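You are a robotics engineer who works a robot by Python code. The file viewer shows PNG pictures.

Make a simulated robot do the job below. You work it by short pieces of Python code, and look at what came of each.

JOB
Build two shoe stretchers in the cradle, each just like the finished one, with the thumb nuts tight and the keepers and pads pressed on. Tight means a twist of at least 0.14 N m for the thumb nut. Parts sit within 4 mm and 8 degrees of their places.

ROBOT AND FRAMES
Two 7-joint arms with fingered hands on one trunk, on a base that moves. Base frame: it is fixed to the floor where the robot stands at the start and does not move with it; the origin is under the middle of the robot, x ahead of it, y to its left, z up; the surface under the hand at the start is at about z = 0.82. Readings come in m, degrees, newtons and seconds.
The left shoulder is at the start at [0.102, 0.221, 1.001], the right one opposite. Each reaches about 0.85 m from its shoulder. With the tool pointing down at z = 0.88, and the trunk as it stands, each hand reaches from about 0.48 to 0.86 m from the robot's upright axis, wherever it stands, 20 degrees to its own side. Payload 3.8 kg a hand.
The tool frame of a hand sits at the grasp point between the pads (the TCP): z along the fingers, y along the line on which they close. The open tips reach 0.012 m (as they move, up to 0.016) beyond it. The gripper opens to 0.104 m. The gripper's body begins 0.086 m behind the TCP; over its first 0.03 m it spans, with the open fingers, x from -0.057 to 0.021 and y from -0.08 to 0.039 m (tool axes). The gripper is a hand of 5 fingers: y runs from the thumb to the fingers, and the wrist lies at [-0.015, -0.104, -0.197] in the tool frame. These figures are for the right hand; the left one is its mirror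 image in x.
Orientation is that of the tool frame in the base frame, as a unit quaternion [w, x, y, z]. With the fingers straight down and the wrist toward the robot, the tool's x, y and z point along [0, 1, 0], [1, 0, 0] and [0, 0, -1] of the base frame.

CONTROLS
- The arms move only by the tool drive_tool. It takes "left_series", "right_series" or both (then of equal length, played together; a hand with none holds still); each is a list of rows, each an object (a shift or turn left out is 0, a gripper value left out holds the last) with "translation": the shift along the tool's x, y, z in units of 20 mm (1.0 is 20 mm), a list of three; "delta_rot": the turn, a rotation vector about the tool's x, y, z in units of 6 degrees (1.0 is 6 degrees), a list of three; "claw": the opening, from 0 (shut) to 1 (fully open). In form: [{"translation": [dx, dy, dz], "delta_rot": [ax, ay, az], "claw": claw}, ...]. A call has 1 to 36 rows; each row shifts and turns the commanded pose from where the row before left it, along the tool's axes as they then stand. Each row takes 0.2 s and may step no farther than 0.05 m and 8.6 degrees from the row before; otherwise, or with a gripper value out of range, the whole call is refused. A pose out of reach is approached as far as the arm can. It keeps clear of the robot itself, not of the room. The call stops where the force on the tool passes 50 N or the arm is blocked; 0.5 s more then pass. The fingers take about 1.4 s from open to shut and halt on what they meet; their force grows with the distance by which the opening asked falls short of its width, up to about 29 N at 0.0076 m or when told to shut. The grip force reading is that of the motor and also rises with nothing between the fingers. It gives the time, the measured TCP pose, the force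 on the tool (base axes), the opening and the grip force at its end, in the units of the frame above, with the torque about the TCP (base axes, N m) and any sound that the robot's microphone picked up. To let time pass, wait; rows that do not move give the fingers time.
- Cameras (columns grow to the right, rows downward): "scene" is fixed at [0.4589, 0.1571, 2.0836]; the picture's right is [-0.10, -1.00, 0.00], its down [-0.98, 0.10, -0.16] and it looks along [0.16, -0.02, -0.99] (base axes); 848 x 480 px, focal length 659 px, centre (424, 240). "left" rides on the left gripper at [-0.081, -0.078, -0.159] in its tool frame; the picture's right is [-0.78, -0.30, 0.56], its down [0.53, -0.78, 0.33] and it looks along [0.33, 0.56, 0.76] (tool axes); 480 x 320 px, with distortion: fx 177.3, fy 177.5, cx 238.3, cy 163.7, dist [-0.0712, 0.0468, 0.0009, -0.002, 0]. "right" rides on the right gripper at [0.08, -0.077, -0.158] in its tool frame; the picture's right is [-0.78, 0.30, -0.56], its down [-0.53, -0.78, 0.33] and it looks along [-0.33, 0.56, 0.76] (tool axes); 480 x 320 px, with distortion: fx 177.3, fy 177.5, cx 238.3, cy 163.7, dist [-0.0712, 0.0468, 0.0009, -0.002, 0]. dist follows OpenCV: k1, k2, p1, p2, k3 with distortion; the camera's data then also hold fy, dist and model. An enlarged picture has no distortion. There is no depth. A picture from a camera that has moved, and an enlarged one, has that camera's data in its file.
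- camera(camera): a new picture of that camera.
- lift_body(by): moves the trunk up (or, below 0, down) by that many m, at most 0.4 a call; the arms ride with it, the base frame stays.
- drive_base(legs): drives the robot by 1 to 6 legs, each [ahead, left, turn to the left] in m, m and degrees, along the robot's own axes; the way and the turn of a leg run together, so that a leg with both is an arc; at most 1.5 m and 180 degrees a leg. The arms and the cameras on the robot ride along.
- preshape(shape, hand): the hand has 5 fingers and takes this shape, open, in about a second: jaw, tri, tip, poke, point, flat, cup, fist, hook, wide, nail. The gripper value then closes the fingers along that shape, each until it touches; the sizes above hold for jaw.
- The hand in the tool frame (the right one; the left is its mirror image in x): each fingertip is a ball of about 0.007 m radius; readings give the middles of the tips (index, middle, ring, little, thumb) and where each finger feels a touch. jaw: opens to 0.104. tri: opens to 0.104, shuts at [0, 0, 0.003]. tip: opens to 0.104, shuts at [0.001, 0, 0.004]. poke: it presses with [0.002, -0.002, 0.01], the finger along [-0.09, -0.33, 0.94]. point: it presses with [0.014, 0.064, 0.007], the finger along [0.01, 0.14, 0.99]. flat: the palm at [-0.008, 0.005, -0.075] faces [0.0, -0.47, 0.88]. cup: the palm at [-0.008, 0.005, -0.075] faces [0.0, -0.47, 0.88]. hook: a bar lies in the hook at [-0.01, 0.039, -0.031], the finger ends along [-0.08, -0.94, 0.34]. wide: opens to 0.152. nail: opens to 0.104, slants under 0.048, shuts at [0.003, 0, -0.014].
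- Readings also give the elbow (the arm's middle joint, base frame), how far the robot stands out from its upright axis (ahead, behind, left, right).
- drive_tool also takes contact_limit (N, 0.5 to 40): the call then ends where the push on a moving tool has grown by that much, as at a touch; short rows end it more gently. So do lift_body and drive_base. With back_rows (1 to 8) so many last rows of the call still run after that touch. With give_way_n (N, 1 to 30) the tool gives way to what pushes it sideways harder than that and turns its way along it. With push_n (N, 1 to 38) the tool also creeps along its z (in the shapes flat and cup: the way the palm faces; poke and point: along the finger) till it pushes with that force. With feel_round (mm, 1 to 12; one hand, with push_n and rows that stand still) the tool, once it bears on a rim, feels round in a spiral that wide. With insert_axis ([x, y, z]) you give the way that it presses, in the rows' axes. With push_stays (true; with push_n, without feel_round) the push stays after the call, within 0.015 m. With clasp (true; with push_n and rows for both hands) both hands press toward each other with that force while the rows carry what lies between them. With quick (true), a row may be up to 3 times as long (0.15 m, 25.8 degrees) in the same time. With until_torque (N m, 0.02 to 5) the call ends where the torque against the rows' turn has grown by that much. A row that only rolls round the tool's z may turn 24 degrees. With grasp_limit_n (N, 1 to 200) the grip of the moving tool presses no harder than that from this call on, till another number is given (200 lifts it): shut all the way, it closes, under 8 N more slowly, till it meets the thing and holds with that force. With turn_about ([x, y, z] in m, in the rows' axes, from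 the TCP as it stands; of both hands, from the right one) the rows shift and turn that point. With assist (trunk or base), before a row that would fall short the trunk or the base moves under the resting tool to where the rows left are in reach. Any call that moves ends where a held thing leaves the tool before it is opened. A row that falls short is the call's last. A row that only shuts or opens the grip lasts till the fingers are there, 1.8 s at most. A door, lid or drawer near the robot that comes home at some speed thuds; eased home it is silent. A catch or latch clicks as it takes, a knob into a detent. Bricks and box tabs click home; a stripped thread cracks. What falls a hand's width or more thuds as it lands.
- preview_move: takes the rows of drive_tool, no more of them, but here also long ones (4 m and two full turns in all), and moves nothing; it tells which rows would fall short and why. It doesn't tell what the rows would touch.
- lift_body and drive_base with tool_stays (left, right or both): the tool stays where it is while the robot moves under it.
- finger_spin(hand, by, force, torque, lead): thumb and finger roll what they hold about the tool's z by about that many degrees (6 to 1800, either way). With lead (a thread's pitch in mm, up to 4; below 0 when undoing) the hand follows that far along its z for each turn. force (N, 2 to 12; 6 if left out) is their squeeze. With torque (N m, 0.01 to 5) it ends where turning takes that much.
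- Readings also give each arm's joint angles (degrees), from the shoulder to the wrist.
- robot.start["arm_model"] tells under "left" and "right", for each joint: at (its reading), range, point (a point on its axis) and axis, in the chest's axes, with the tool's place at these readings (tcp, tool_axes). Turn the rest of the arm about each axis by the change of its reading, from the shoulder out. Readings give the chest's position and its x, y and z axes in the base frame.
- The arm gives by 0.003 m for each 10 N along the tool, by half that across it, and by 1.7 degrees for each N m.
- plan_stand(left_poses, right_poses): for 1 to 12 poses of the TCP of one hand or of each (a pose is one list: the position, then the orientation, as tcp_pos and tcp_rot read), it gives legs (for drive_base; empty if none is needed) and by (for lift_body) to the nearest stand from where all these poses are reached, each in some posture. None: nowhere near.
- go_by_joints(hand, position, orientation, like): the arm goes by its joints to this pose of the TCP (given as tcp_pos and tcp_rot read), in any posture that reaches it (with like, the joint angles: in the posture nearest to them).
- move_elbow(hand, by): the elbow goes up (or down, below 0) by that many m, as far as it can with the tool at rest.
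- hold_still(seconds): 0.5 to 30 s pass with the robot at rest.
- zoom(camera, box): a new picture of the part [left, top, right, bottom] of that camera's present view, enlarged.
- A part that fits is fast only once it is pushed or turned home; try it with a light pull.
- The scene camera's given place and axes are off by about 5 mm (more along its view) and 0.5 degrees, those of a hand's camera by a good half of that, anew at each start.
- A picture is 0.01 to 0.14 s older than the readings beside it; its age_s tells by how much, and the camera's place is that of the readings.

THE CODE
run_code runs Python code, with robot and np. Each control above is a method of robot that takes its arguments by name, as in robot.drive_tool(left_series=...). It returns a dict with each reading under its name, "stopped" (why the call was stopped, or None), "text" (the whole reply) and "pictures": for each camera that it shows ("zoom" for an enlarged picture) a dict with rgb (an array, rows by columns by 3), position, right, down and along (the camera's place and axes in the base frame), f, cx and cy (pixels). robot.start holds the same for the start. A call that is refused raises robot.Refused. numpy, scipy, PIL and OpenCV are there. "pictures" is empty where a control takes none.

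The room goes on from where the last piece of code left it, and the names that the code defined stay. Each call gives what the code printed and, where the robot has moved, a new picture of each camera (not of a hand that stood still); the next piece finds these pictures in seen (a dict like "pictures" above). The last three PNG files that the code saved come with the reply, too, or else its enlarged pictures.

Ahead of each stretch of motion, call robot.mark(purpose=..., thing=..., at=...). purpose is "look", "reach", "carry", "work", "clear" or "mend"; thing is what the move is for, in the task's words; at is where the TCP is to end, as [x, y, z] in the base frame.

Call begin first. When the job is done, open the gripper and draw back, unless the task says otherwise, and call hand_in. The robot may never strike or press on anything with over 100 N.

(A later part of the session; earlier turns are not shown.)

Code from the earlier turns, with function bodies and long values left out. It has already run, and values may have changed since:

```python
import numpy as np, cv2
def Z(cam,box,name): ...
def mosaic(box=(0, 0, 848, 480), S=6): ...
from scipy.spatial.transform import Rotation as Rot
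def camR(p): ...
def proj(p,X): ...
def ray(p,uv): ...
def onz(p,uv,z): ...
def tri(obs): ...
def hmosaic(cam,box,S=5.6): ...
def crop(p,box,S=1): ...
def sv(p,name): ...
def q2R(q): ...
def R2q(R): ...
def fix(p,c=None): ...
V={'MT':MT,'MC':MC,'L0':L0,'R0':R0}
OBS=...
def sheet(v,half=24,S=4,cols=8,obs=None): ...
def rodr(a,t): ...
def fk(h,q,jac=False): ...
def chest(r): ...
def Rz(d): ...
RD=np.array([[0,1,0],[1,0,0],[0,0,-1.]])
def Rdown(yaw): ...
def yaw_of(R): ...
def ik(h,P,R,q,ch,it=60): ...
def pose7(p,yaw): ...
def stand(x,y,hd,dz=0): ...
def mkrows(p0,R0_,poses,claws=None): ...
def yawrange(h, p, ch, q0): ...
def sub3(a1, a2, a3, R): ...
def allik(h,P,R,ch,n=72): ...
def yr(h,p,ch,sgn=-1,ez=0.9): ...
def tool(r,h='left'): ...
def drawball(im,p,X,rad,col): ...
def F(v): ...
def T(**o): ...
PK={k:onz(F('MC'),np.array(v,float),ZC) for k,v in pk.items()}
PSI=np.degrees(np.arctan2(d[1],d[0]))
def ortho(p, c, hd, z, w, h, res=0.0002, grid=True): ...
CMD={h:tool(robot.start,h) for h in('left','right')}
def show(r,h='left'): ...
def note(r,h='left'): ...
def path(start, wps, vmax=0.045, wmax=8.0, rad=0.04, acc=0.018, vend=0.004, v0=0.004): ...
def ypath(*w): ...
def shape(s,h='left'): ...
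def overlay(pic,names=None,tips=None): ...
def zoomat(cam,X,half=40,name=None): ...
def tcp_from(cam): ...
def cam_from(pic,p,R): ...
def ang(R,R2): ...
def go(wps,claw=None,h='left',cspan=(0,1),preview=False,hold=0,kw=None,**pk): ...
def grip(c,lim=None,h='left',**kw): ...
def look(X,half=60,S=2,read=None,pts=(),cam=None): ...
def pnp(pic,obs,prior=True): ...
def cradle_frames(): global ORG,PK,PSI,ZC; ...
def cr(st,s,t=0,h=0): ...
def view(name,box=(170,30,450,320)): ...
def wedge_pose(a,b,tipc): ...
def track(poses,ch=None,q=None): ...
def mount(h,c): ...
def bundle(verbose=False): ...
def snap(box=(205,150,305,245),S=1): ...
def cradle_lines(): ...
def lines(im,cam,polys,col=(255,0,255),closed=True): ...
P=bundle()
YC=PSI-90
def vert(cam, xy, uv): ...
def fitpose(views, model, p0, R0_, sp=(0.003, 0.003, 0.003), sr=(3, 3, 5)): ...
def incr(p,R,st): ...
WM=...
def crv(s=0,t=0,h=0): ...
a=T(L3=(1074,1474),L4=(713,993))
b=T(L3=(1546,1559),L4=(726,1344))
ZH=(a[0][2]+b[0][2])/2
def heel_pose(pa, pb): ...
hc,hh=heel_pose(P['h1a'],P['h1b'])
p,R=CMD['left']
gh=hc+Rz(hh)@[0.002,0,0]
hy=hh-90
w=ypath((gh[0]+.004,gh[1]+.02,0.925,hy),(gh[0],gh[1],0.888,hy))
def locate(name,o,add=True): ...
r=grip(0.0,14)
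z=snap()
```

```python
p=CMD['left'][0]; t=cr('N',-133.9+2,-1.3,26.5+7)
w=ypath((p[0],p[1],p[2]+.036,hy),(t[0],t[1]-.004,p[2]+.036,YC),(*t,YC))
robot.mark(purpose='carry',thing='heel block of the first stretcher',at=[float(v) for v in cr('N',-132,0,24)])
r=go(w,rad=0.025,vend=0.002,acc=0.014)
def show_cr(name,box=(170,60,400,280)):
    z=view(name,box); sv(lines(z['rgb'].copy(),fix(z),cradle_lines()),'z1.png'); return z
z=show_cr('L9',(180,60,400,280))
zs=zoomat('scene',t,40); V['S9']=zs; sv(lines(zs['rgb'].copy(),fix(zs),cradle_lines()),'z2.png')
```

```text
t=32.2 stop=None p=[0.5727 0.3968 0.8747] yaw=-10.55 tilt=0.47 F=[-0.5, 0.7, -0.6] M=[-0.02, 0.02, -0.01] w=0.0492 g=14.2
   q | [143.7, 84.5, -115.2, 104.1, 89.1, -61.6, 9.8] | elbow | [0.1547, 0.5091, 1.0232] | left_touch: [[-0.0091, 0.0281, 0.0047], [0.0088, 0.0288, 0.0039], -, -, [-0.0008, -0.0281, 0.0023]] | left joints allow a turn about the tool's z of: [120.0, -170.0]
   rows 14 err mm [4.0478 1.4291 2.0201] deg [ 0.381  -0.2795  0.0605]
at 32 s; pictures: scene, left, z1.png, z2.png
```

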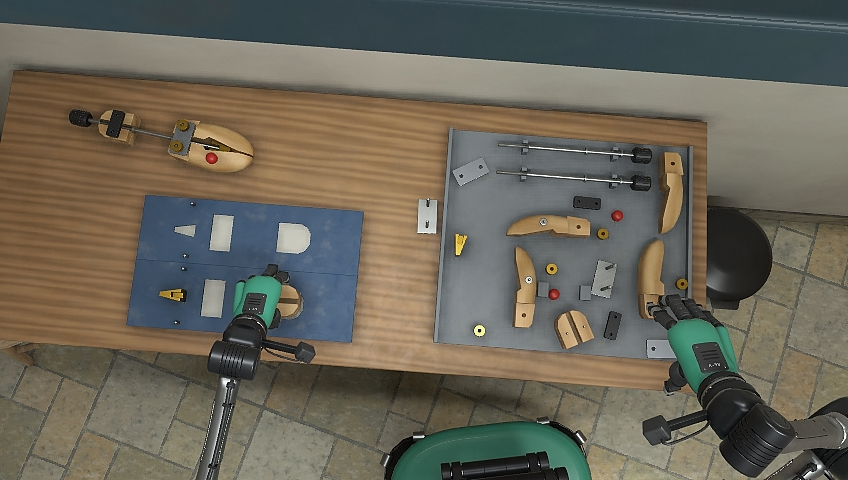

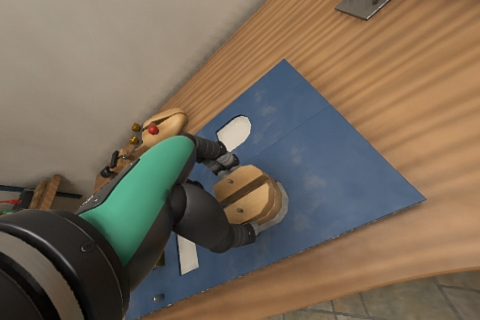

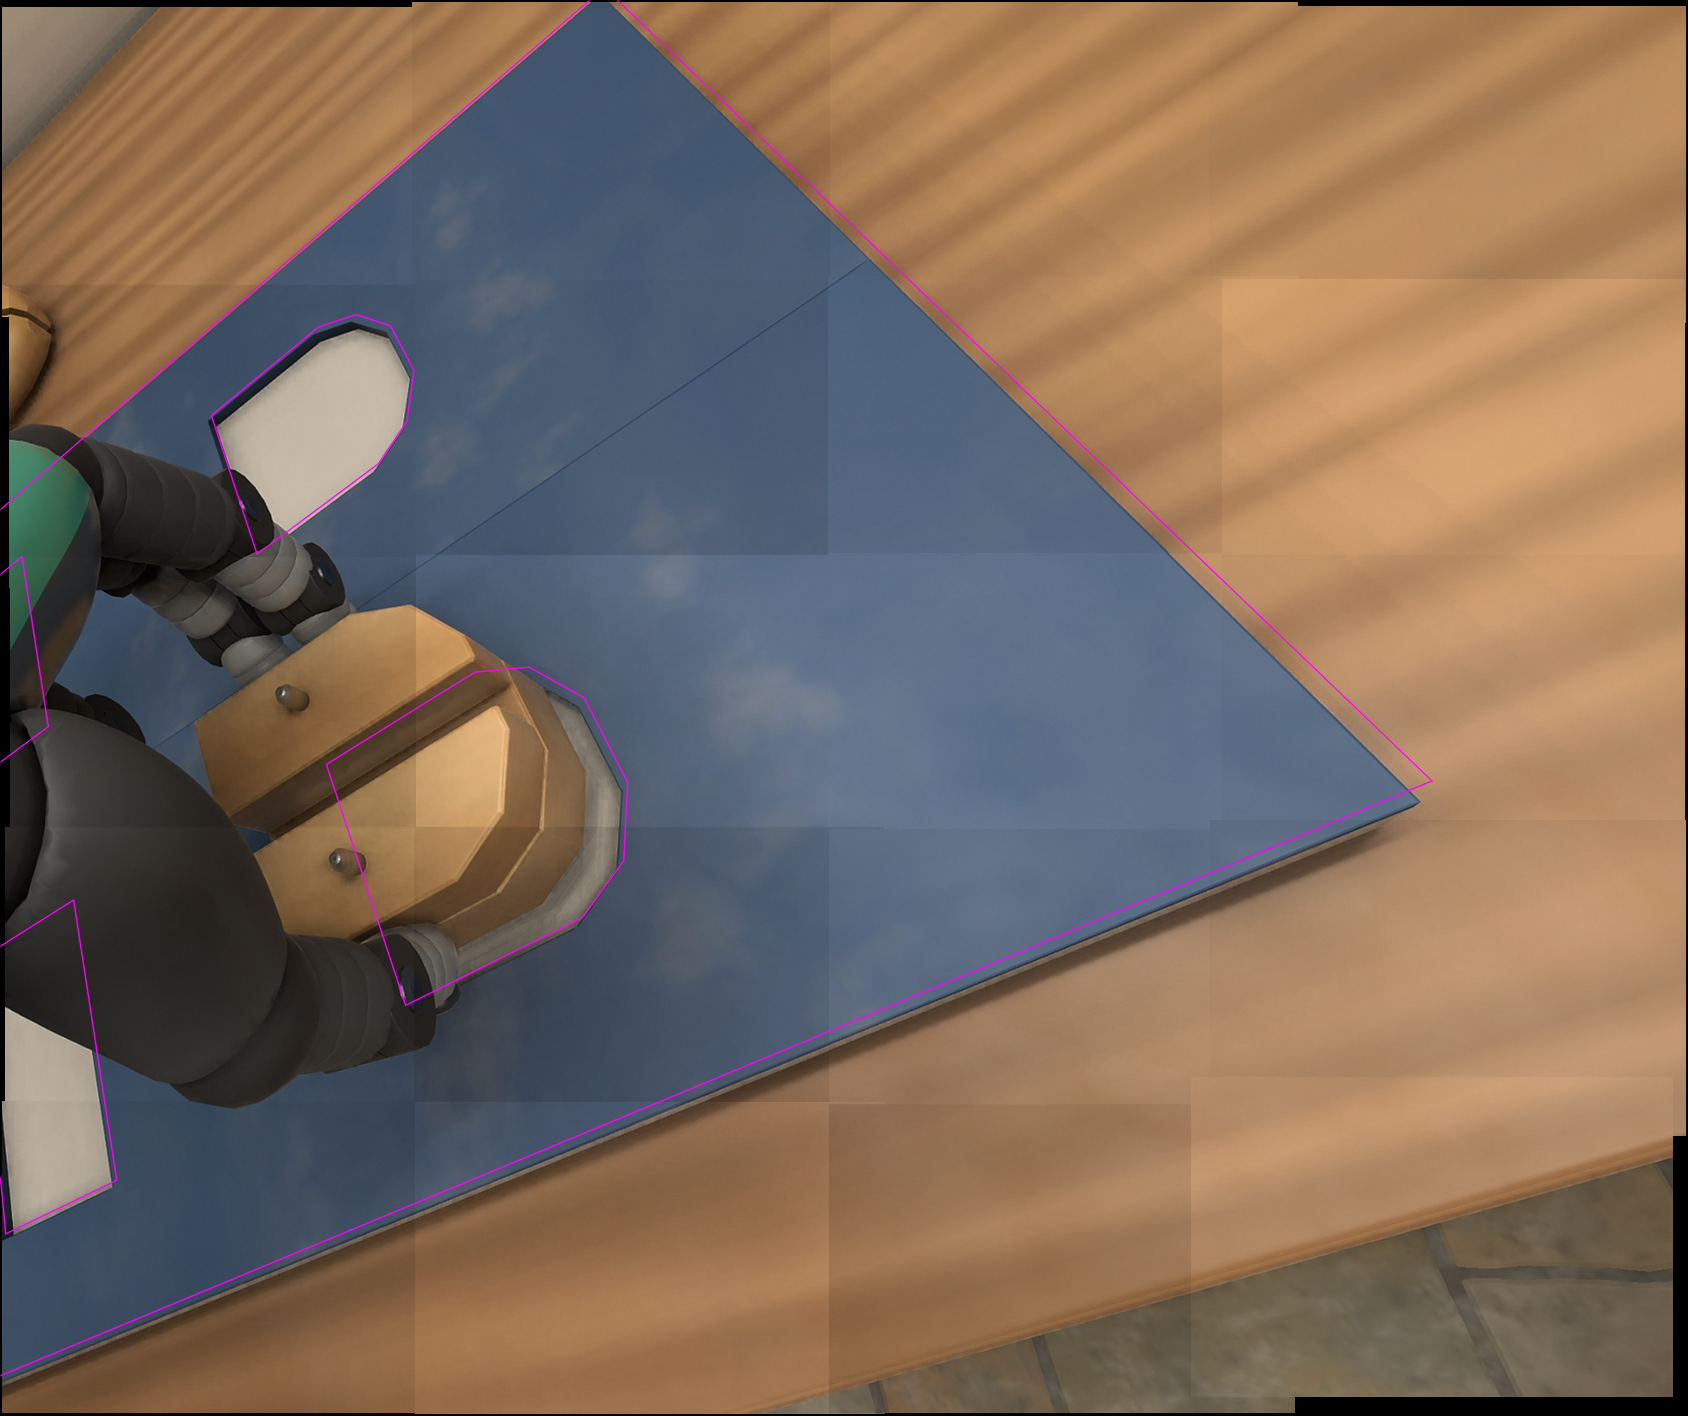

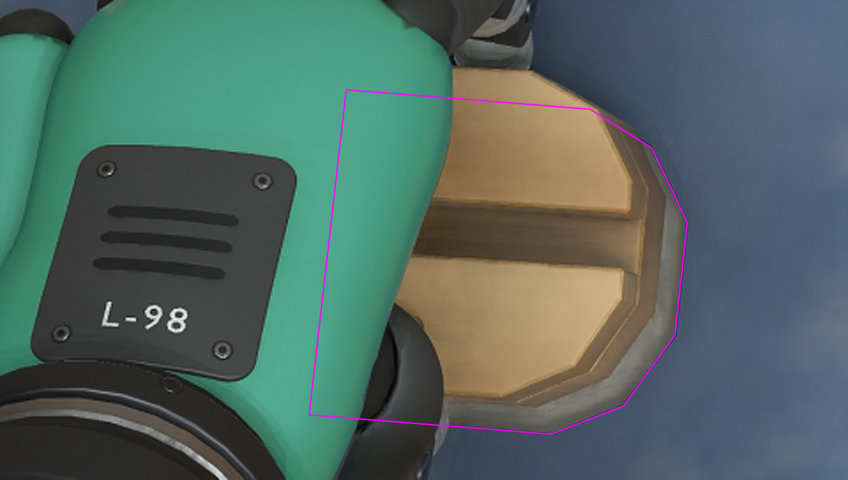

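```python
def addpk():
    for k,X in PK.items():
        if k[0] in 'NF':
            for i,x in enumerate(X):
                if f'{k}{i}' not in OBS: P[f'{k}{i}']=x
addpk()
c=locate('L9',dict(cNR=(1420,802),pkN4=(111,1187),Fh0=(208,421),Nh3=(579,706),Nh4=(622,792),Nh5=(618,870),Nh6=(577,927),Fh4=(410,379),Fh6=(374,471)))
HM=dict(pl=(0,17.05,9.5),pr=(0,-17.05,9.5),fl=(26.1,28,0),fr=(26.1,-28,0),al=(-16,28,0),ar=(-16,-28,0),bl=(-28,22.1,0),br=(-28,-22.1,0),cl=(-35.2,10,0),cr=(-35.2,-10,0),gl=(-35.1,5.1,0),gr=(-35.1,-5.1,0))
pT,RT=CMD['left']
ph,Rh=fitpose([(c,dict(pr=(282,692),pl=(335,858),fr=(195,721),ar=(353,613),br=(412,605),cr=(469,640),cl=(509,728),bl=(503,812),al=(459,878))),
 (crop(fix(V['S9']),(0,0,848,480),1),dict(ar=(531,70),br=(597,112),cr=(632,183),gr=(630,211),gl=(623,268),cl=(621,298),bl=(575,367),al=(502,396)))],HM,pT+crv(-2,0,6),Rz(PSI),sp=(.003,.003,.001))
print(incr(ph,Rh,'N'),'bottom',incr(ph+Rh@[0,0,-.0325],Rh,'N')[0],'tcp',incr(pT,RT@RD.T@Rz(90),'N'))
```

```text
pnp res [-0.1, -6.4, -0.1, -0.0, 0.4, -0.1, -0.1, 1.2, -0.0, 0.4, -0.2, 1.1, -0.3, 0.5, 0.6, -1.3, 0.5, 0.2] d [ 0.7521 -2.1187 -0.2443] [-0.0536  0.0595 -0.1113]
  vision tcp [0.5702 0.3969 0.8741] yaw -10.57 minus cmd [1.5312 1.5775 1.4518] [ 0.3366 -0.2983  0.0461] minus reading [-2.5166  0.1483 -0.5684]
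fit res [-5.2, -1.6, -3.4, -0.7, 1.7, 2.4, -0.4, 1.8, -0.1, -0.2, -1.6, -4.7, 3.6, 1.8, 2.9, 2.6, 0.7, 3.5, 0.1, -0.9, 0.7, -4.1, 1.1, -1.9, -0.1, -1.3, 1.3, 1.4, 1.3, 0.2, -1.5, -0.4, -2.0, 0.9]
  shift [ 0.8505 -0.4077  1.6964] turn [-0.0416 -0.3009  0.6868] sd [0.15 0.09 0.33] [0.57 0.52 0.22]
(array([-132.31,   -3.43,   42.65]), array([-0.3 , -0.01,  0.69])) bottom [-132.3    -3.6    10.15] tcp (array([-130.07,   -2.51,   34.95]), array([-0.23, -0.39,  0.05]))
at 32 s; pictures: none, as the robot has not moved
```

```python
def heel_lines(p,R):
    o=[np.array(HM[k],float) for k in('fl','al','bl','cl','cr','br','ar','fr')]
    return [[p+R@x/1000 for x in o],[p+R@(x-[0,0,32.5])/1000 for x in o]]+[[p+R@np.array(HM[k])/1000,p+R@(np.array(HM[k])-[0,0,9.5])/1000] for k in('pl','pr')]
a=crop(c,(150,560,670,1040),1.7); b=crop(fix(V['S9']),(300,0,780,480),1.7)
sv(np.hstack([lines(lines(q['rgb'].copy(),q,heel_lines(ph,Rh),(0,255,0)),q,cradle_lines()) for q in(a,b)]),'z1.png')
```

```text
at 32 s; pictures: z1.png
```

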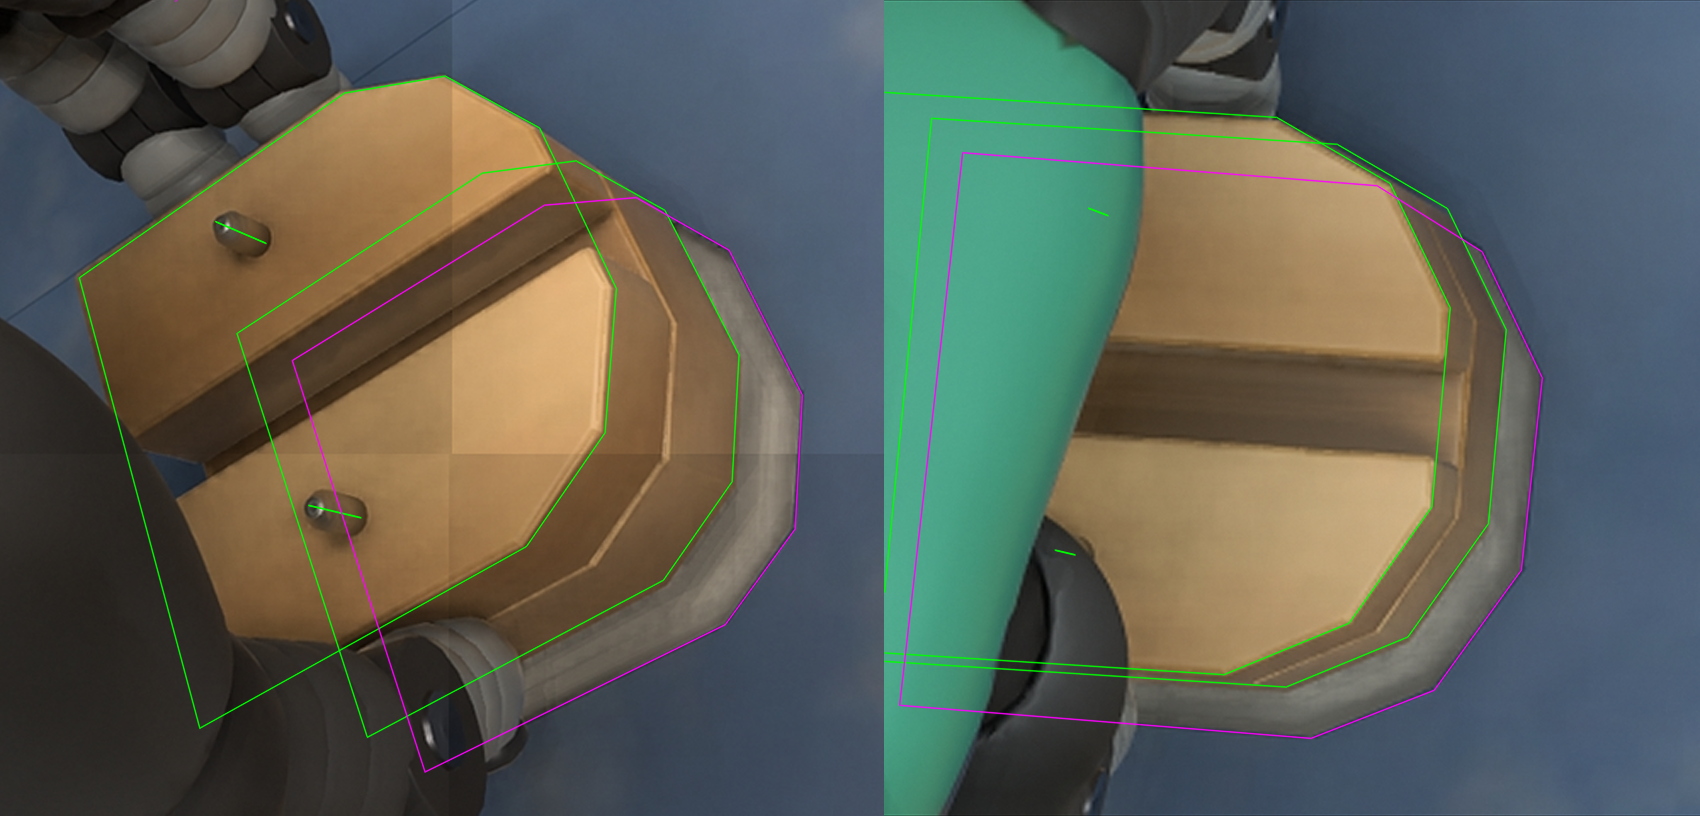

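```python
def nudge(ds,dt,dyaw,dz1,dz2,about=None,lim=3,v=0.004,tilt=(0,0),hold=1,**kw):
    p,R=CMD['left']; dR=Rz(dyaw)@Rot.from_rotvec(np.radians(Rz(PSI)@[tilt[0],tilt[1],0])).as_matrix(); a=p if about is None else about
    p1=a+dR@(p-a); w=[(p1+crv(ds,dt,-dz1),dR@R)]
    if dz2: w.append((p1+crv(ds,dt,-dz2),dR@R))
    r=go(w,kw=dict(contact_limit=lim,**kw) if lim else (kw or None),vmax=v,wmax=3,rad=0.001,hold=hold); print('   tcp in cradle',(np.array(r['left_tcp_pos'])-ORG['N'])@Rz(PSI)*1000); return r
r=nudge(-1.5,3.5,-0.7,5,13.8,about=ph)
z=snap(); zs=zoomat('scene',ph,35)
ex=heel_lines(cr('N',-133.9,0,29.5),Rz(PSI))
cs=cam_from(z,*CMD['left'])
sv(z,'z1.png'); sv(lines(zs['rgb'].copy(),fix(zs),ex[:1],(0,255,0)),'z2.png')
```

```text
t=33.7 stop=stopped in row 5 (left hand): the force on the tool changed by as much as was asked; the commanded pose now lies on the row's line, as far along as the tool got p=[0.5667 0.3958 0.8643] yaw=-11.61 tilt=0.47 F=[-0.5, -0.7, -0.9] M=[0.04, 0.0, 0.02] w=0.0493 g=13.3
   q | [142.5, 85.4, -115.2, 105.0, 88.9, -60.5, 8.7] | elbow | [0.15, 0.5107, 1.0162] | left_touch: [[-0.0088, 0.028, 0.0045], [0.0086, 0.0281, 0.0044], -, -, [0.0004, -0.0281, 0.003]] | left joints allow a turn about the tool's z of: [130.0, -180.0] | stopped in row 5 (left hand): the force on the tool changed by as much as was asked; the commanded pose now lies on the row's line, as far along as the tool got
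   rows 5 err mm [ 0.2039 -0.3242  3.9684] deg [ 0.0471  0.0216 -0.3418]
   tcp in cradle [-131.8377    0.6978   25.1201]
at 34 s; pictures: scene, left, z1.png, z2.png
```

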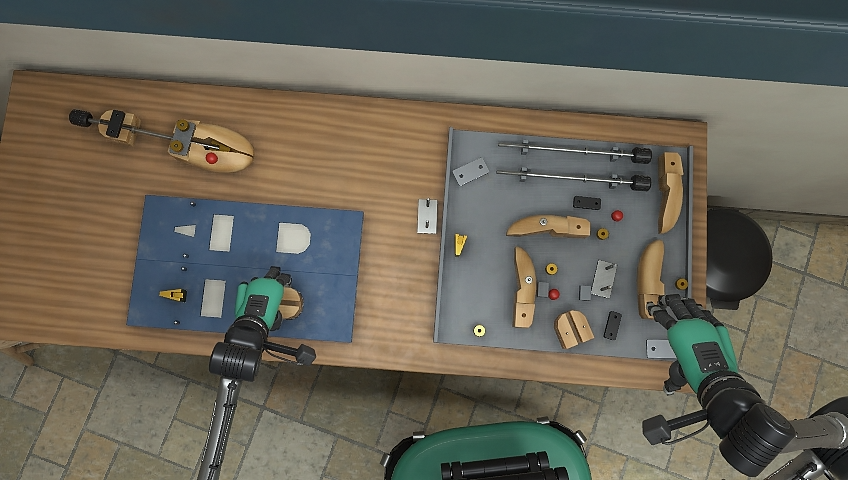

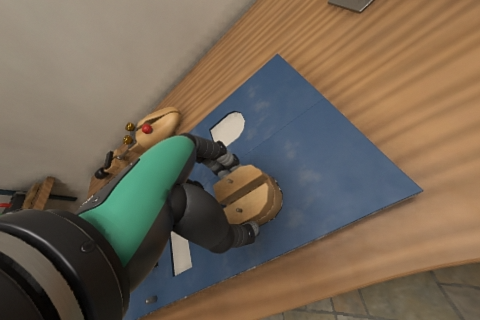

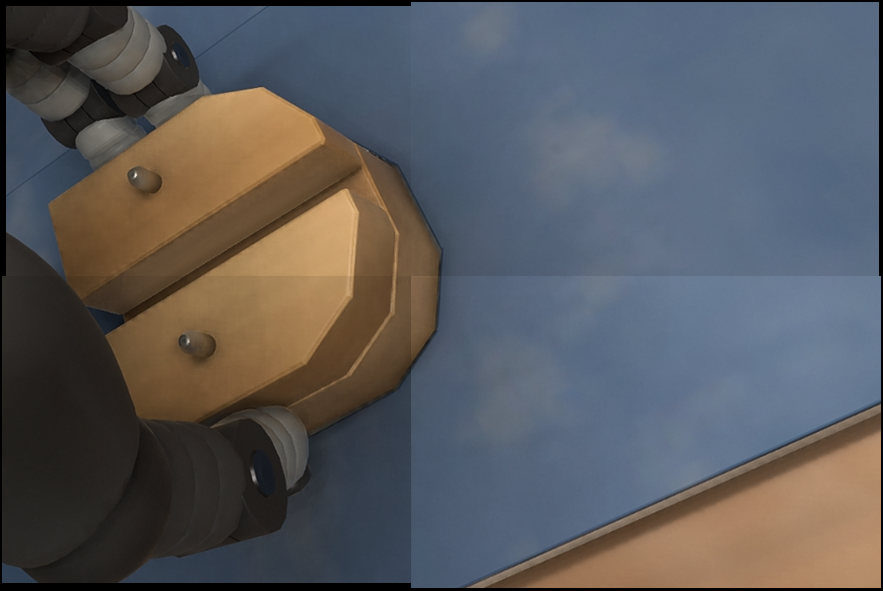

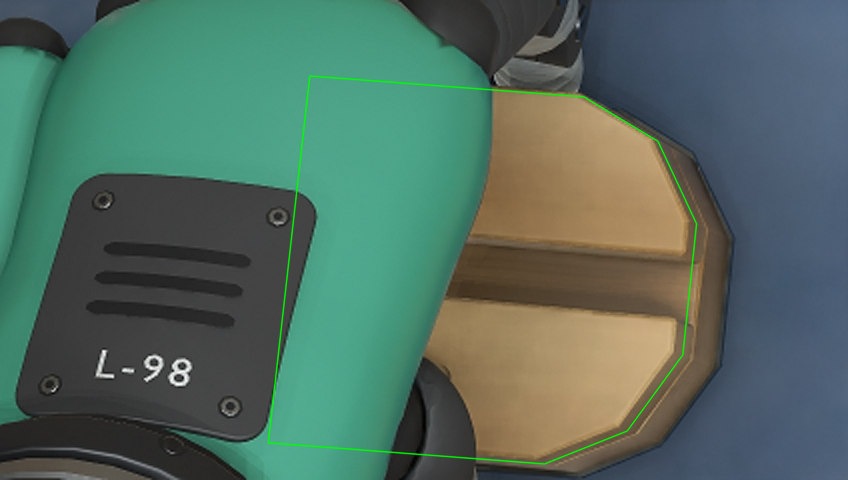

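```python
zs=zoomat('scene',cr('N',-150,0,10),22)
z2=robot.zoom(camera='left',box=[240,160,310,245])['pictures']['zoom']
sv(np.hstack([crop(zs,(200,0,848,480),1.6)['rgb'],crop(z2,(80,0,400,320),2.4)['rgb']]),'z1.png')
```

```text
at 34 s; pictures: z1.png
```

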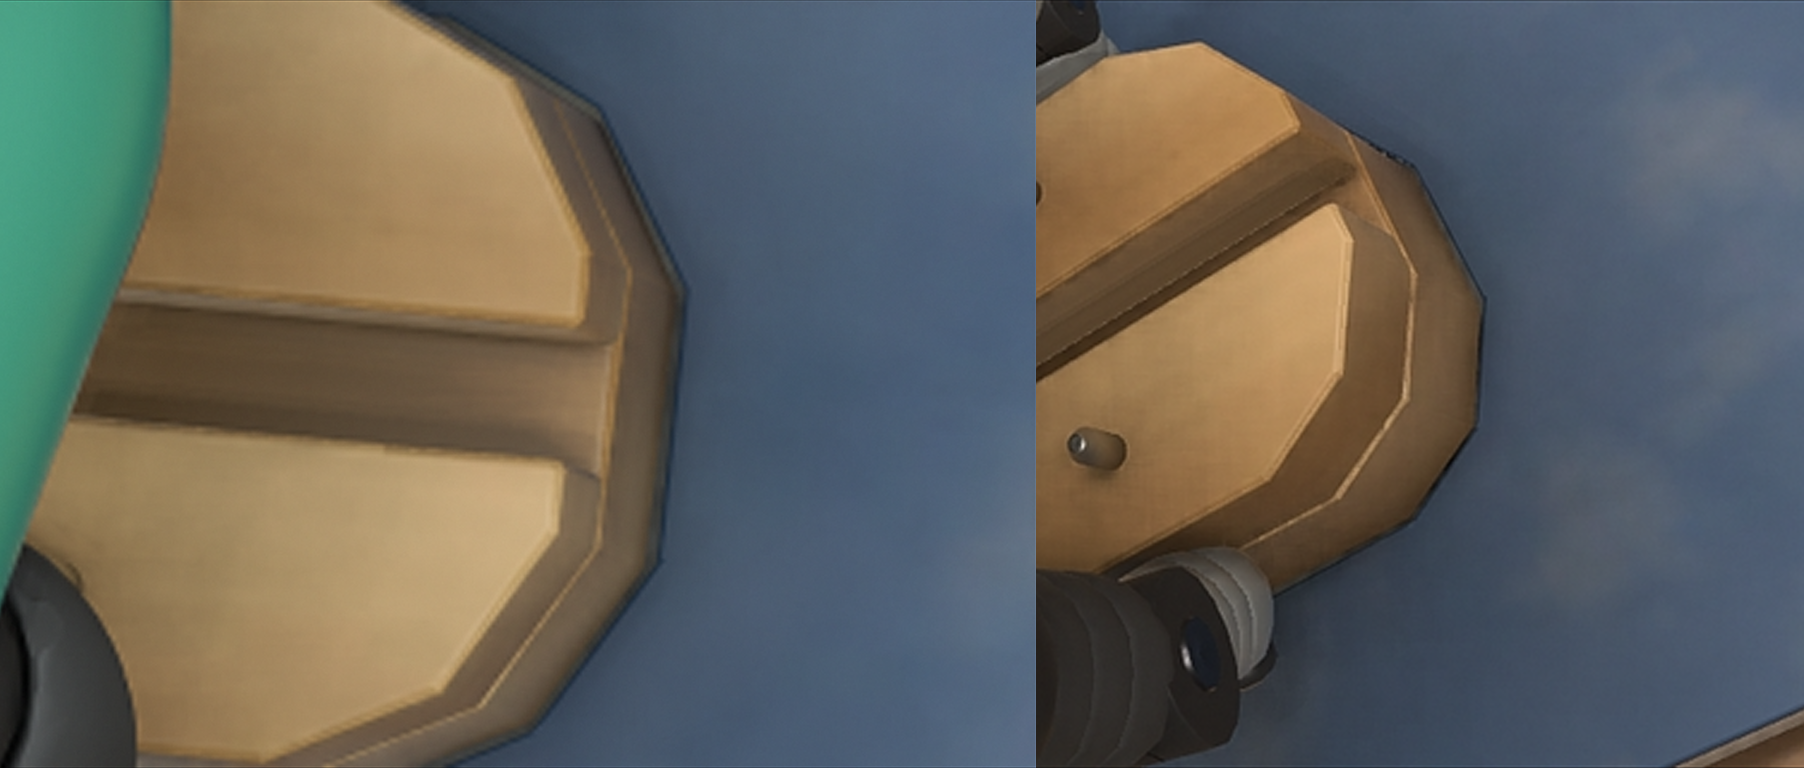

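```python
r=nudge(-0.3,-0.3,0.2,0.3,4.2,lim=4,v=0.0015,hold=2)
zs=zoomat('scene',ph,35); sv(lines(zs['rgb'].copy(),fix(zs),ex[:1],(0,255,0)),'z2.png')
```

```text
t=34.9 stop=None p=[0.5677 0.3966 0.8614] yaw=-11.45 tilt=0.47 F=[-0.4, 0.3, 4.1] M=[-0.03, 0.02, -0.03] w=0.0493 g=13.8
   q | [142.1, 85.6, -115.3, 105.2, 88.5, -60.0, 8.9] | elbow | [0.1509, 0.509, 1.0175] | left_mean force: [-0.2, 0.97, 2.43] | left_touch: [[-0.01, 0.0279, 0.0038], [0.0088, 0.0277, 0.0039], -, -, [-0.001, -0.0284, 0.0033]] | right_mean force: [0.24, 0.04, -0.13] | left joints allow a turn about the tool's z of: [130.0, -180.0]
   rows 5 err mm [0.7604 1.1501 1.3   ] deg [ 0.0467  0.0211 -0.3806]
   tcp in cradle [-130.8672   -0.1378   22.2201]
at 35 s; pictures: scene, z2.png
```

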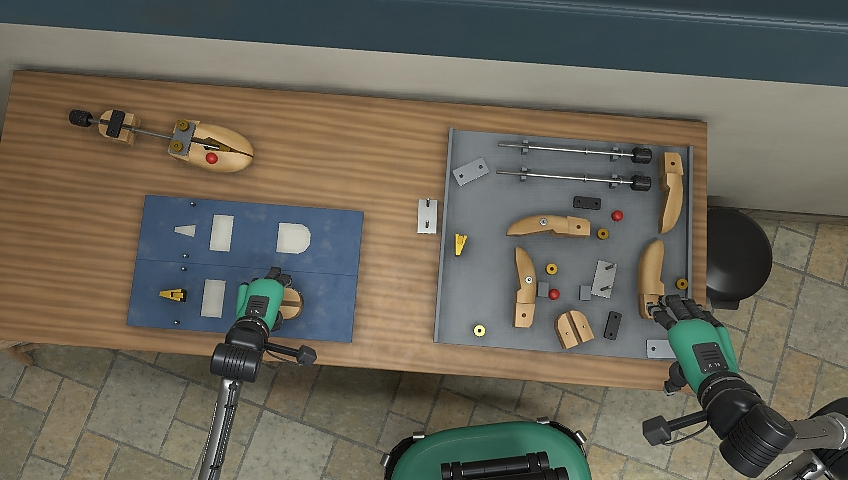

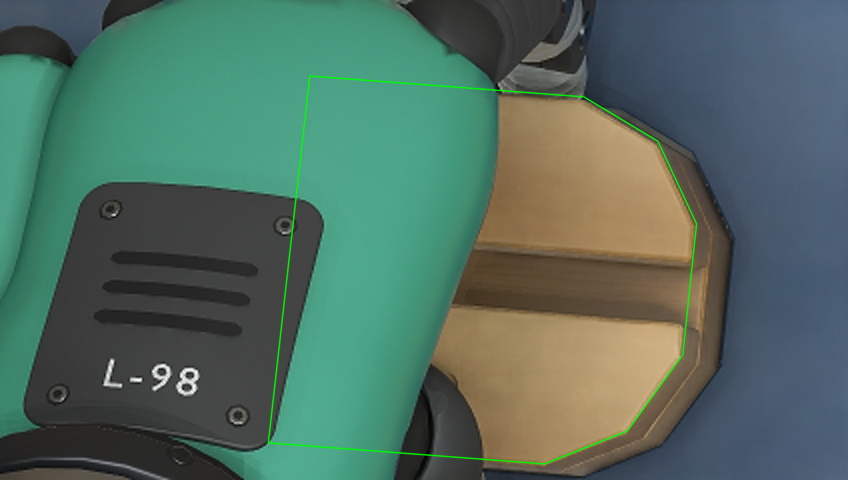

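```python
robot.mark(purpose='clear',thing='heel block of the first stretcher',at=[float(v) for v in cr('N',-150,-20,90)])
r=grip(0.68)
p,R=CMD['left']
r=go([(p+crv(0,0,40),R),(p+crv(-40,-25,75),Rdown(YC+1))],rad=0.02)
pc=(P['q1far']+P['q1near'])/2; d=P['q1far']-P['q1near']; py=np.degrees(np.arctan2(d[1],d[0])); print(pc,py,np.linalg.norm(d))
robot.mark(purpose='mend',thing='stud plate of the first stretcher',at=[float(pc[0]),float(pc[1]),0.865])
shape('tip')
r=go(ypath((pc[0],pc[1],0.925,py),(pc[0],pc[1],0.895,py)),claw=0.6,rad=0.025,vend=0.002,acc=0.014)
z=view('L10',(200,110,400,290)); sv(overlay(z,tips=r),'z1.png')
```

```text
t=36.4 stop=None p=[0.5682 0.3954 0.86  ] yaw=-11.45 tilt=0.51 F=[0.6, -0.5, 0.2] M=[0.01, 0.01, 0.02] w=0.0714 g=0.1
   q | [142.0, 85.6, -115.3, 105.2, 88.5, -60.0, 8.9] | elbow | [0.1509, 0.509, 1.0175] | left_mean force: [0.09, 0.43, 0.92] | right_mean force: [-0.15, 0.16, 0.18] | left joints allow a turn about the tool's z of: [130.0, -180.0]
   tips [[-0.0089, 0.0419, 0.0045], [0.0078, 0.0425, 0.0043], [-0.0005, -0.0444, 0.0028]]
t=37.9 stop=None p=[0.5853 0.3515 0.9354] yaw=-9.82 tilt=0.26 F=[-0.5, 0.5, 0.1] M=[-0.01, 0.0, -0.01] w=0.0714 g=0.1
   q | [144.3, 76.3, -108.6, 102.5, 90.8, -68.0, 17.1] | elbow | [0.1833, 0.4974, 1.0477] | left joints allow a turn about the tool's z of: [110.0, -150.0]
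   rows 5 err mm [ 1.1533 -0.0305  0.3   ] deg [ 0.0604 -0.249  -0.2059]
[0.7075 0.108  0.8801] -8.05213884500558 0.042562954076843226
t=38.8 stop=None p=[0.5851 0.3517 0.9351] yaw=-9.98 tilt=0.26 F=[0.3, -0.5, 0.9] M=[0.0, 0.01, -0.01] w=0.095 g=0.0
   q | [144.3, 76.4, -108.6, 102.6, 90.8, -68.0, 17.0] | elbow | [0.184, 0.4983, 1.0485]
[[0.0, 0.0579, 0.0023], [0.0092, -0.0041, -0.0459], [0.0246, -0.007, -0.0552], [0.0361, -0.0072, -0.0611], [0.0005, -0.0596, 0.0016]]
t=41.4 stop=None p=[0.7074 0.1069 0.8935] yaw=-8.35 tilt=0.36 F=[0.1, 0.0, 0.1] M=[-0.01, -0.04, 0.01] w=0.0624 g=0.2
   q | [131.3, 30.4, -109.5, 78.2, 85.9, -57.9, 43.2] | elbow | [0.3493, 0.3452, 1.0996] | left joints allow a turn about the tool's z of: [70.0, -90.0]
   rows 10 err mm [-0.132  -1.1161 -1.5   ] deg [ 0.3118 -0.1843 -0.298 ]
at 41 s; pictures: scene, left, z1.png
```

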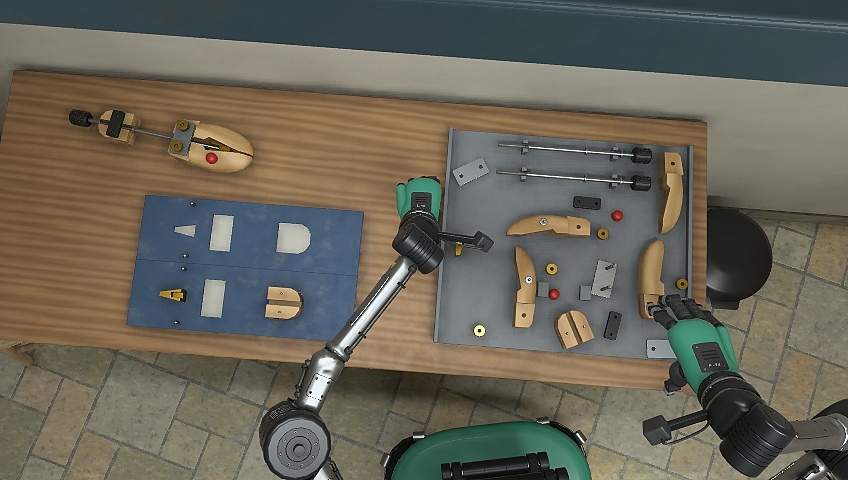

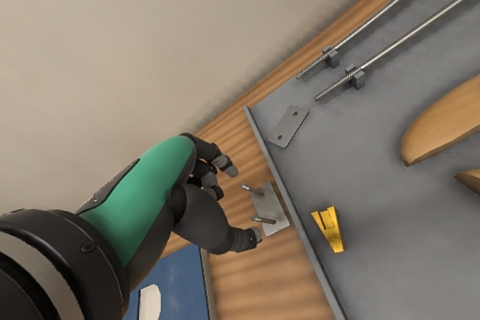

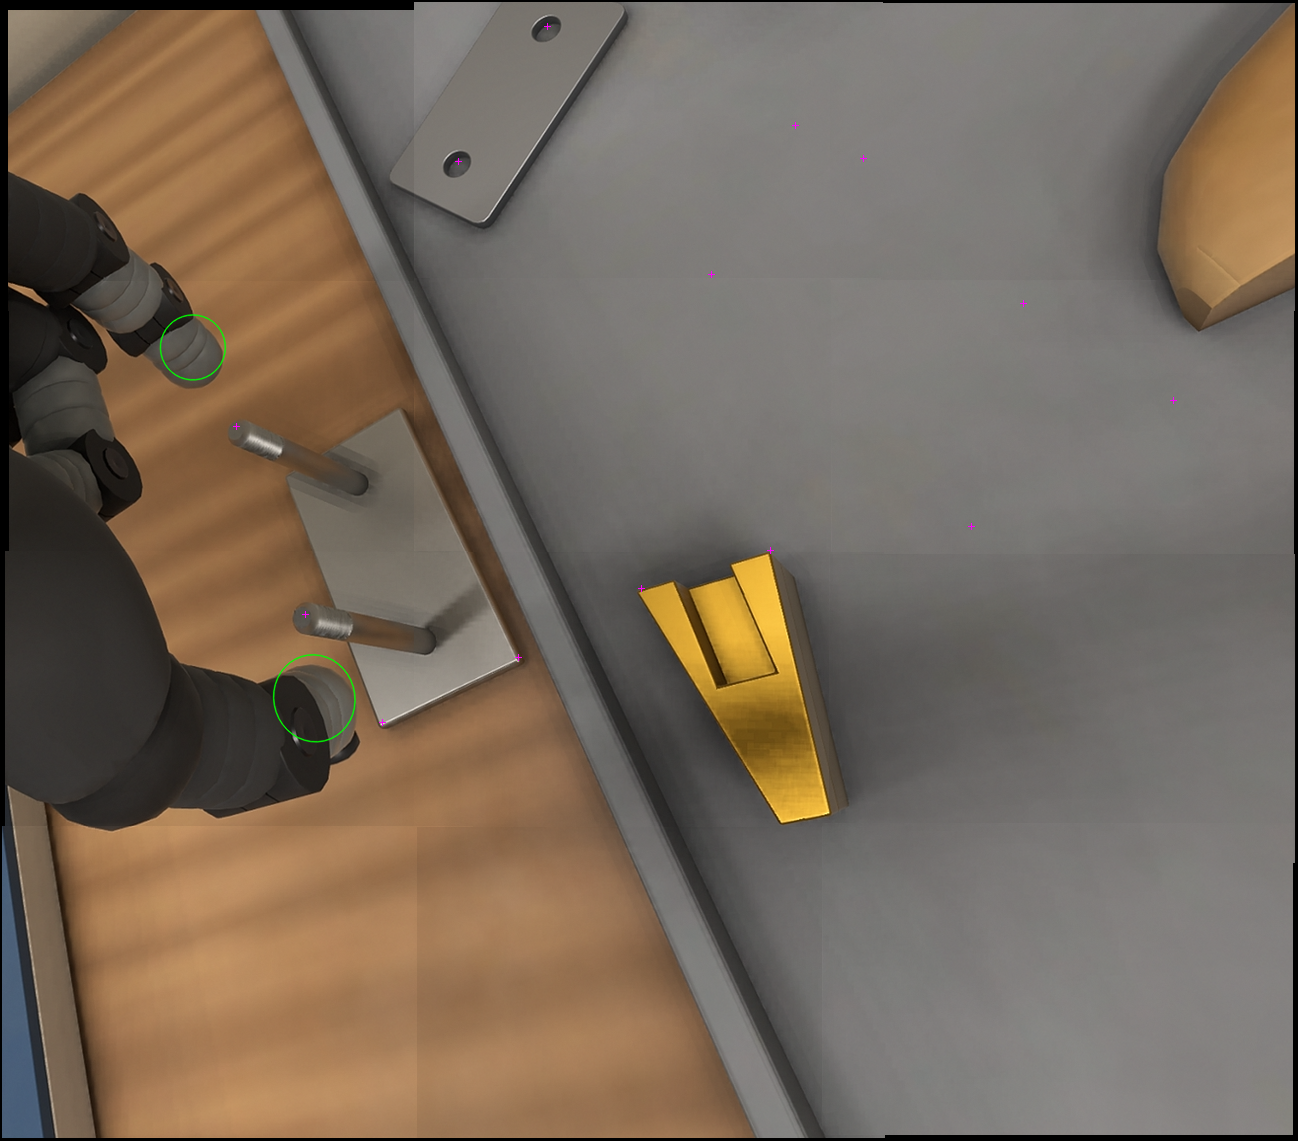

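```python
c=locate('L10',dict(s1a=(457,163),s1b=(546,28),w1a=(638,592),w1b=(770,553),q1far=(237,433),q1near=(303,619),q1c3=(383,724),q1c4=(518,660)))
OBS['cNR'].pop('L9')
P=bundle(); cradle_frames(); addpk(); YC=PSI-90
CMD['left']=tcp_from(F('L10'))
pc=(P['q1far']+P['q1near'])/2; d=P['q1far']-P['q1near']; py=np.degrees(np.arctan2(d[1],d[0])); print(pc,py,np.linalg.norm(d),CMD['left'][0])
```

```text
pnp res [0.0, 0.8, -0.0, 0.2, 2.8, 0.1, -0.9, 0.4, -1.4, -2.8, 1.3, -1.1, -0.6, 0.9, -0.2, 0.1] d [ 0.3834 -0.9004  0.0505] [-0.0519 -0.0322  0.1423]
  vision tcp [0.7063 0.1077 0.8941] yaw -8.40 minus cmd [-1.2529 -0.3362 -0.9417] [ 0.4639 -0.0292 -0.3469] minus reading [-1.1209  0.7799  0.5583]
scene [ 2.8903 -2.7078  2.773 ] [-0.2615  0.6741  0.6424] sd [2.4929 2.4549 1.5318]
left [ 0.4041 -1.8411  1.6904] [ 0.1345 -0.0367  0.0081] sd [0.432  0.3979 0.7341]
right [ 2.5869 -0.4861 -9.7301] [-0.1263  0.379   0.1457] sd [0.6287 0.6352 0.9565]
mount [ -81.7343  -75.7493 -158.1024]
L0 [ 0.1 -0.2  1.5] [-0.05 -0.02 -0.05] vision-reading, -cmd [-0.6 -0.2  1. ] [-0.07  0.07  0.03] 
R0 [ 0.7 -0.7 -0.1] [-0.03  0.09  0.04] vision-reading, -cmd
L1 [-0.1 -1.2  0.3] [-0.01  0.03 -0.06] vision-reading, -cmd [-1.5  0.1 -0.4] [0.14 0.03 0.  ] 
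L2 [ 0.3 -0.9  0.2] [ 0.   -0.04  0.03] vision-reading, -cmd [-0.5  0.8 -0.4] [ 0.18 -0.01 -0.05] 
L3 [-0.8  1.3 -0. ] [ 0.09  0.   -0.  ] vision-reading, -cmd [-1.8  3.7 -0.2] [-0.25 -0.12 -0.  ] [-1.8  3.7 -0.2]
R1 [1.3 0.5 1. ] [ 0.02 -0.02 -0.01] vision-reading, -cmd
L4 [ 0.4 -1.   0.3] [-0.    0.06 -0.04] vision-reading, -cmd [ 0.5 -0.   0.4] [ 0.01 -0.11  0.09] [ 0.6 -1.3 -0.4]
L6 [ 0.1 -0.  -0.9] [0.05 0.02 0.07] vision-reading, -cmd [-0.3  0.2  0. ] [-0.01 -0.03  0.  ] [-0.5  1.1 -0.6]
L7 [ 0.9 -0.5  0.3] [ 0.02  0.01 -0.02] vision-reading, -cmd [-0.4  0.2  0.1] [0.06 0.09 0.03] [-0.6 -2.2 -1.6]
L9 [ 0.7 -1.9 -0.1] [-0.01  0.04 -0.03] vision-reading, -cmd [-2.4  0.4 -0.7] [-0.01 -0.04 -0.1 ] [1.7 1.8 1.4]
L10 [ 0.4 -0.8  0.2] [-0.04 -0.03  0.1 ] vision-reading, -cmd [-1.1  0.8  0.4] [ 0.12  0.14 -0.02] [-1.2 -0.3 -1.1]
tips [[-0.5, -1.1], [-0.1, 0.9], [-2.0, 2.5], [-4.7, -3.3], [-0.9, -0.1], [0.0, 0.3], [1.3, 2.1], [-0.1, -0.9], [3.2, 2.4], [-1.6, 0.6]]
0.8392976169465866 79.3631690990834 {'N': array([0.5919, 0.5253, 0.8393]), 'F': array([0.7146, 0.5021, 0.8393])}
[0.7069 0.1077 0.8809] -8.306819730899269 0.04192234268418749 [0.7063 0.1077 0.8939]
at 41 s; pictures: none, as the robot has not moved
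```

```python
r=go(ypath((pc[0],pc[1],0.885,py),(pc[0],pc[1],0.866,py)),vend=0.002,acc=0.008)
z=view('L11',(205,130,345,270)); sv(overlay(z,tips=r),'z1.png')
```

```text
t=42.5 stop=None p=[0.7074 0.1077 0.8682] yaw=-8.44 tilt=0.23 F=[0.0, 0.4, 0.1] M=[0.01, -0.01, -0.02] w=0.0624 g=0.0
   q | [130.1, 30.6, -111.9, 79.5, 84.7, -54.7, 45.4] | elbow | [0.3508, 0.347, 1.0922] | left joints allow a turn about the tool's z of: [80.0, -90.0]
   rows 4 err mm [0.5459 0.0062 2.2   ] deg [-0.1734 -0.1499 -0.13  ]
at 42 s; pictures: scene, left, z1.png
```

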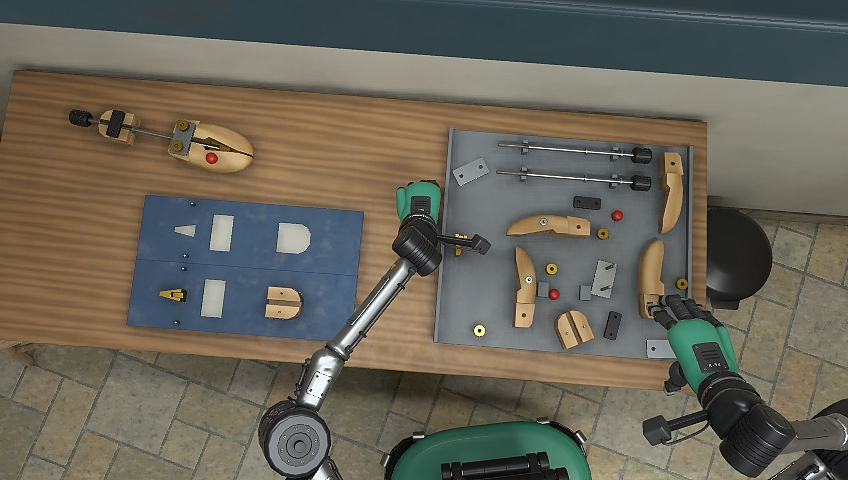

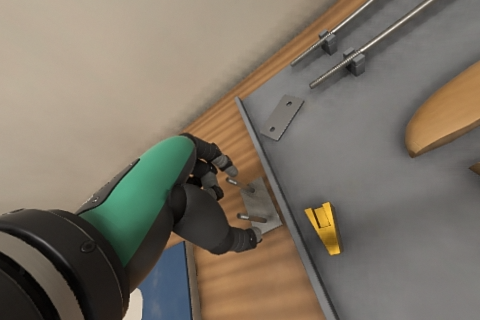

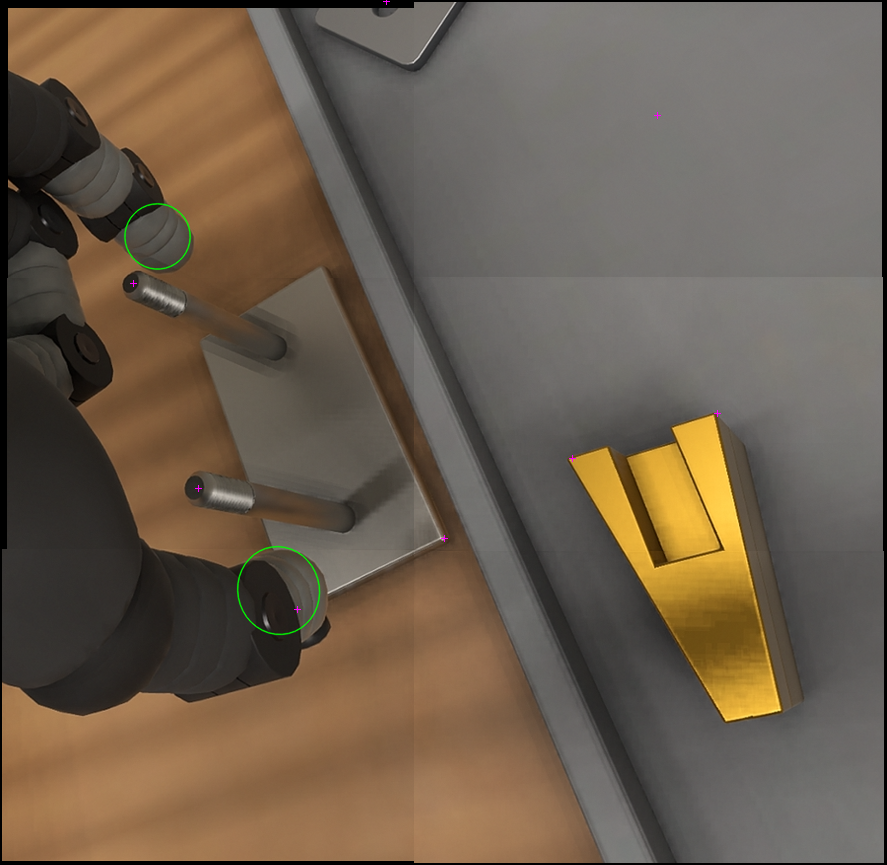

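```python
c=locate('L11',dict(w1a=(569,460),w1b=(716,414),q1far=(131,283),q1near=(194,488),q1c4=(443,539)))
p,R=CMD['left']; a=R.T@(P['q1far']-p)*1000; b=R.T@(P['q1near']-p)*1000; print('studs in tool',a,b)
if abs(a[0]+b[0])/2<0.6:
    r=grip(0.0,4)
    z=snap(); V['L12']=z; sv(overlay(z,tips=r),'z1.png')
```

```text
pnp res [1.3, -1.0, -0.5, 0.2, -0.7, 0.3, 1.0, 0.5, -1.0, -0.0] d [0.6746 0.0597 0.5123] [-0.0103 -0.06   -0.0812]
  vision tcp [0.7066 0.1078 0.8666] yaw -8.34 minus cmd [-0.2228  0.1116  0.5655] [-0.1411 -0.0776 -0.0355] minus reading [-0.7687  0.1054 -1.6345]
studs in tool [ -0.0974  21.2222 -14.3606] [ -0.1233 -20.7001 -14.3864]
t=44.4 stop=None p=[0.7072 0.1076 0.8678] yaw=-8.44 tilt=0.23 F=[1.1, -0.3, -0.6] M=[0.01, 0.01, 0.0] w=0.0432 g=4.0
   q | [130.1, 30.7, -111.8, 79.6, 84.6, -54.7, 45.4] | elbow | [0.3508, 0.3464, 1.094] | left_mean force: [0.16, -0.06, 0.1] | left_touch: [[0.0001, 0.0227, 0.0036], -, -, -, [-0.0004, -0.0259, 0.003]] | right_mean force: [-0.06, -0.08, -0.13] | left joints allow a turn about the tool's z of: [80.0, -90.0]
   tips [[0.0004, 0.0269, 0.0045], [0.0089, -0.0035, -0.0551], [-0.0001, -0.0318, 0.0029]]
at 44 s; pictures: scene, left, z1.png
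```

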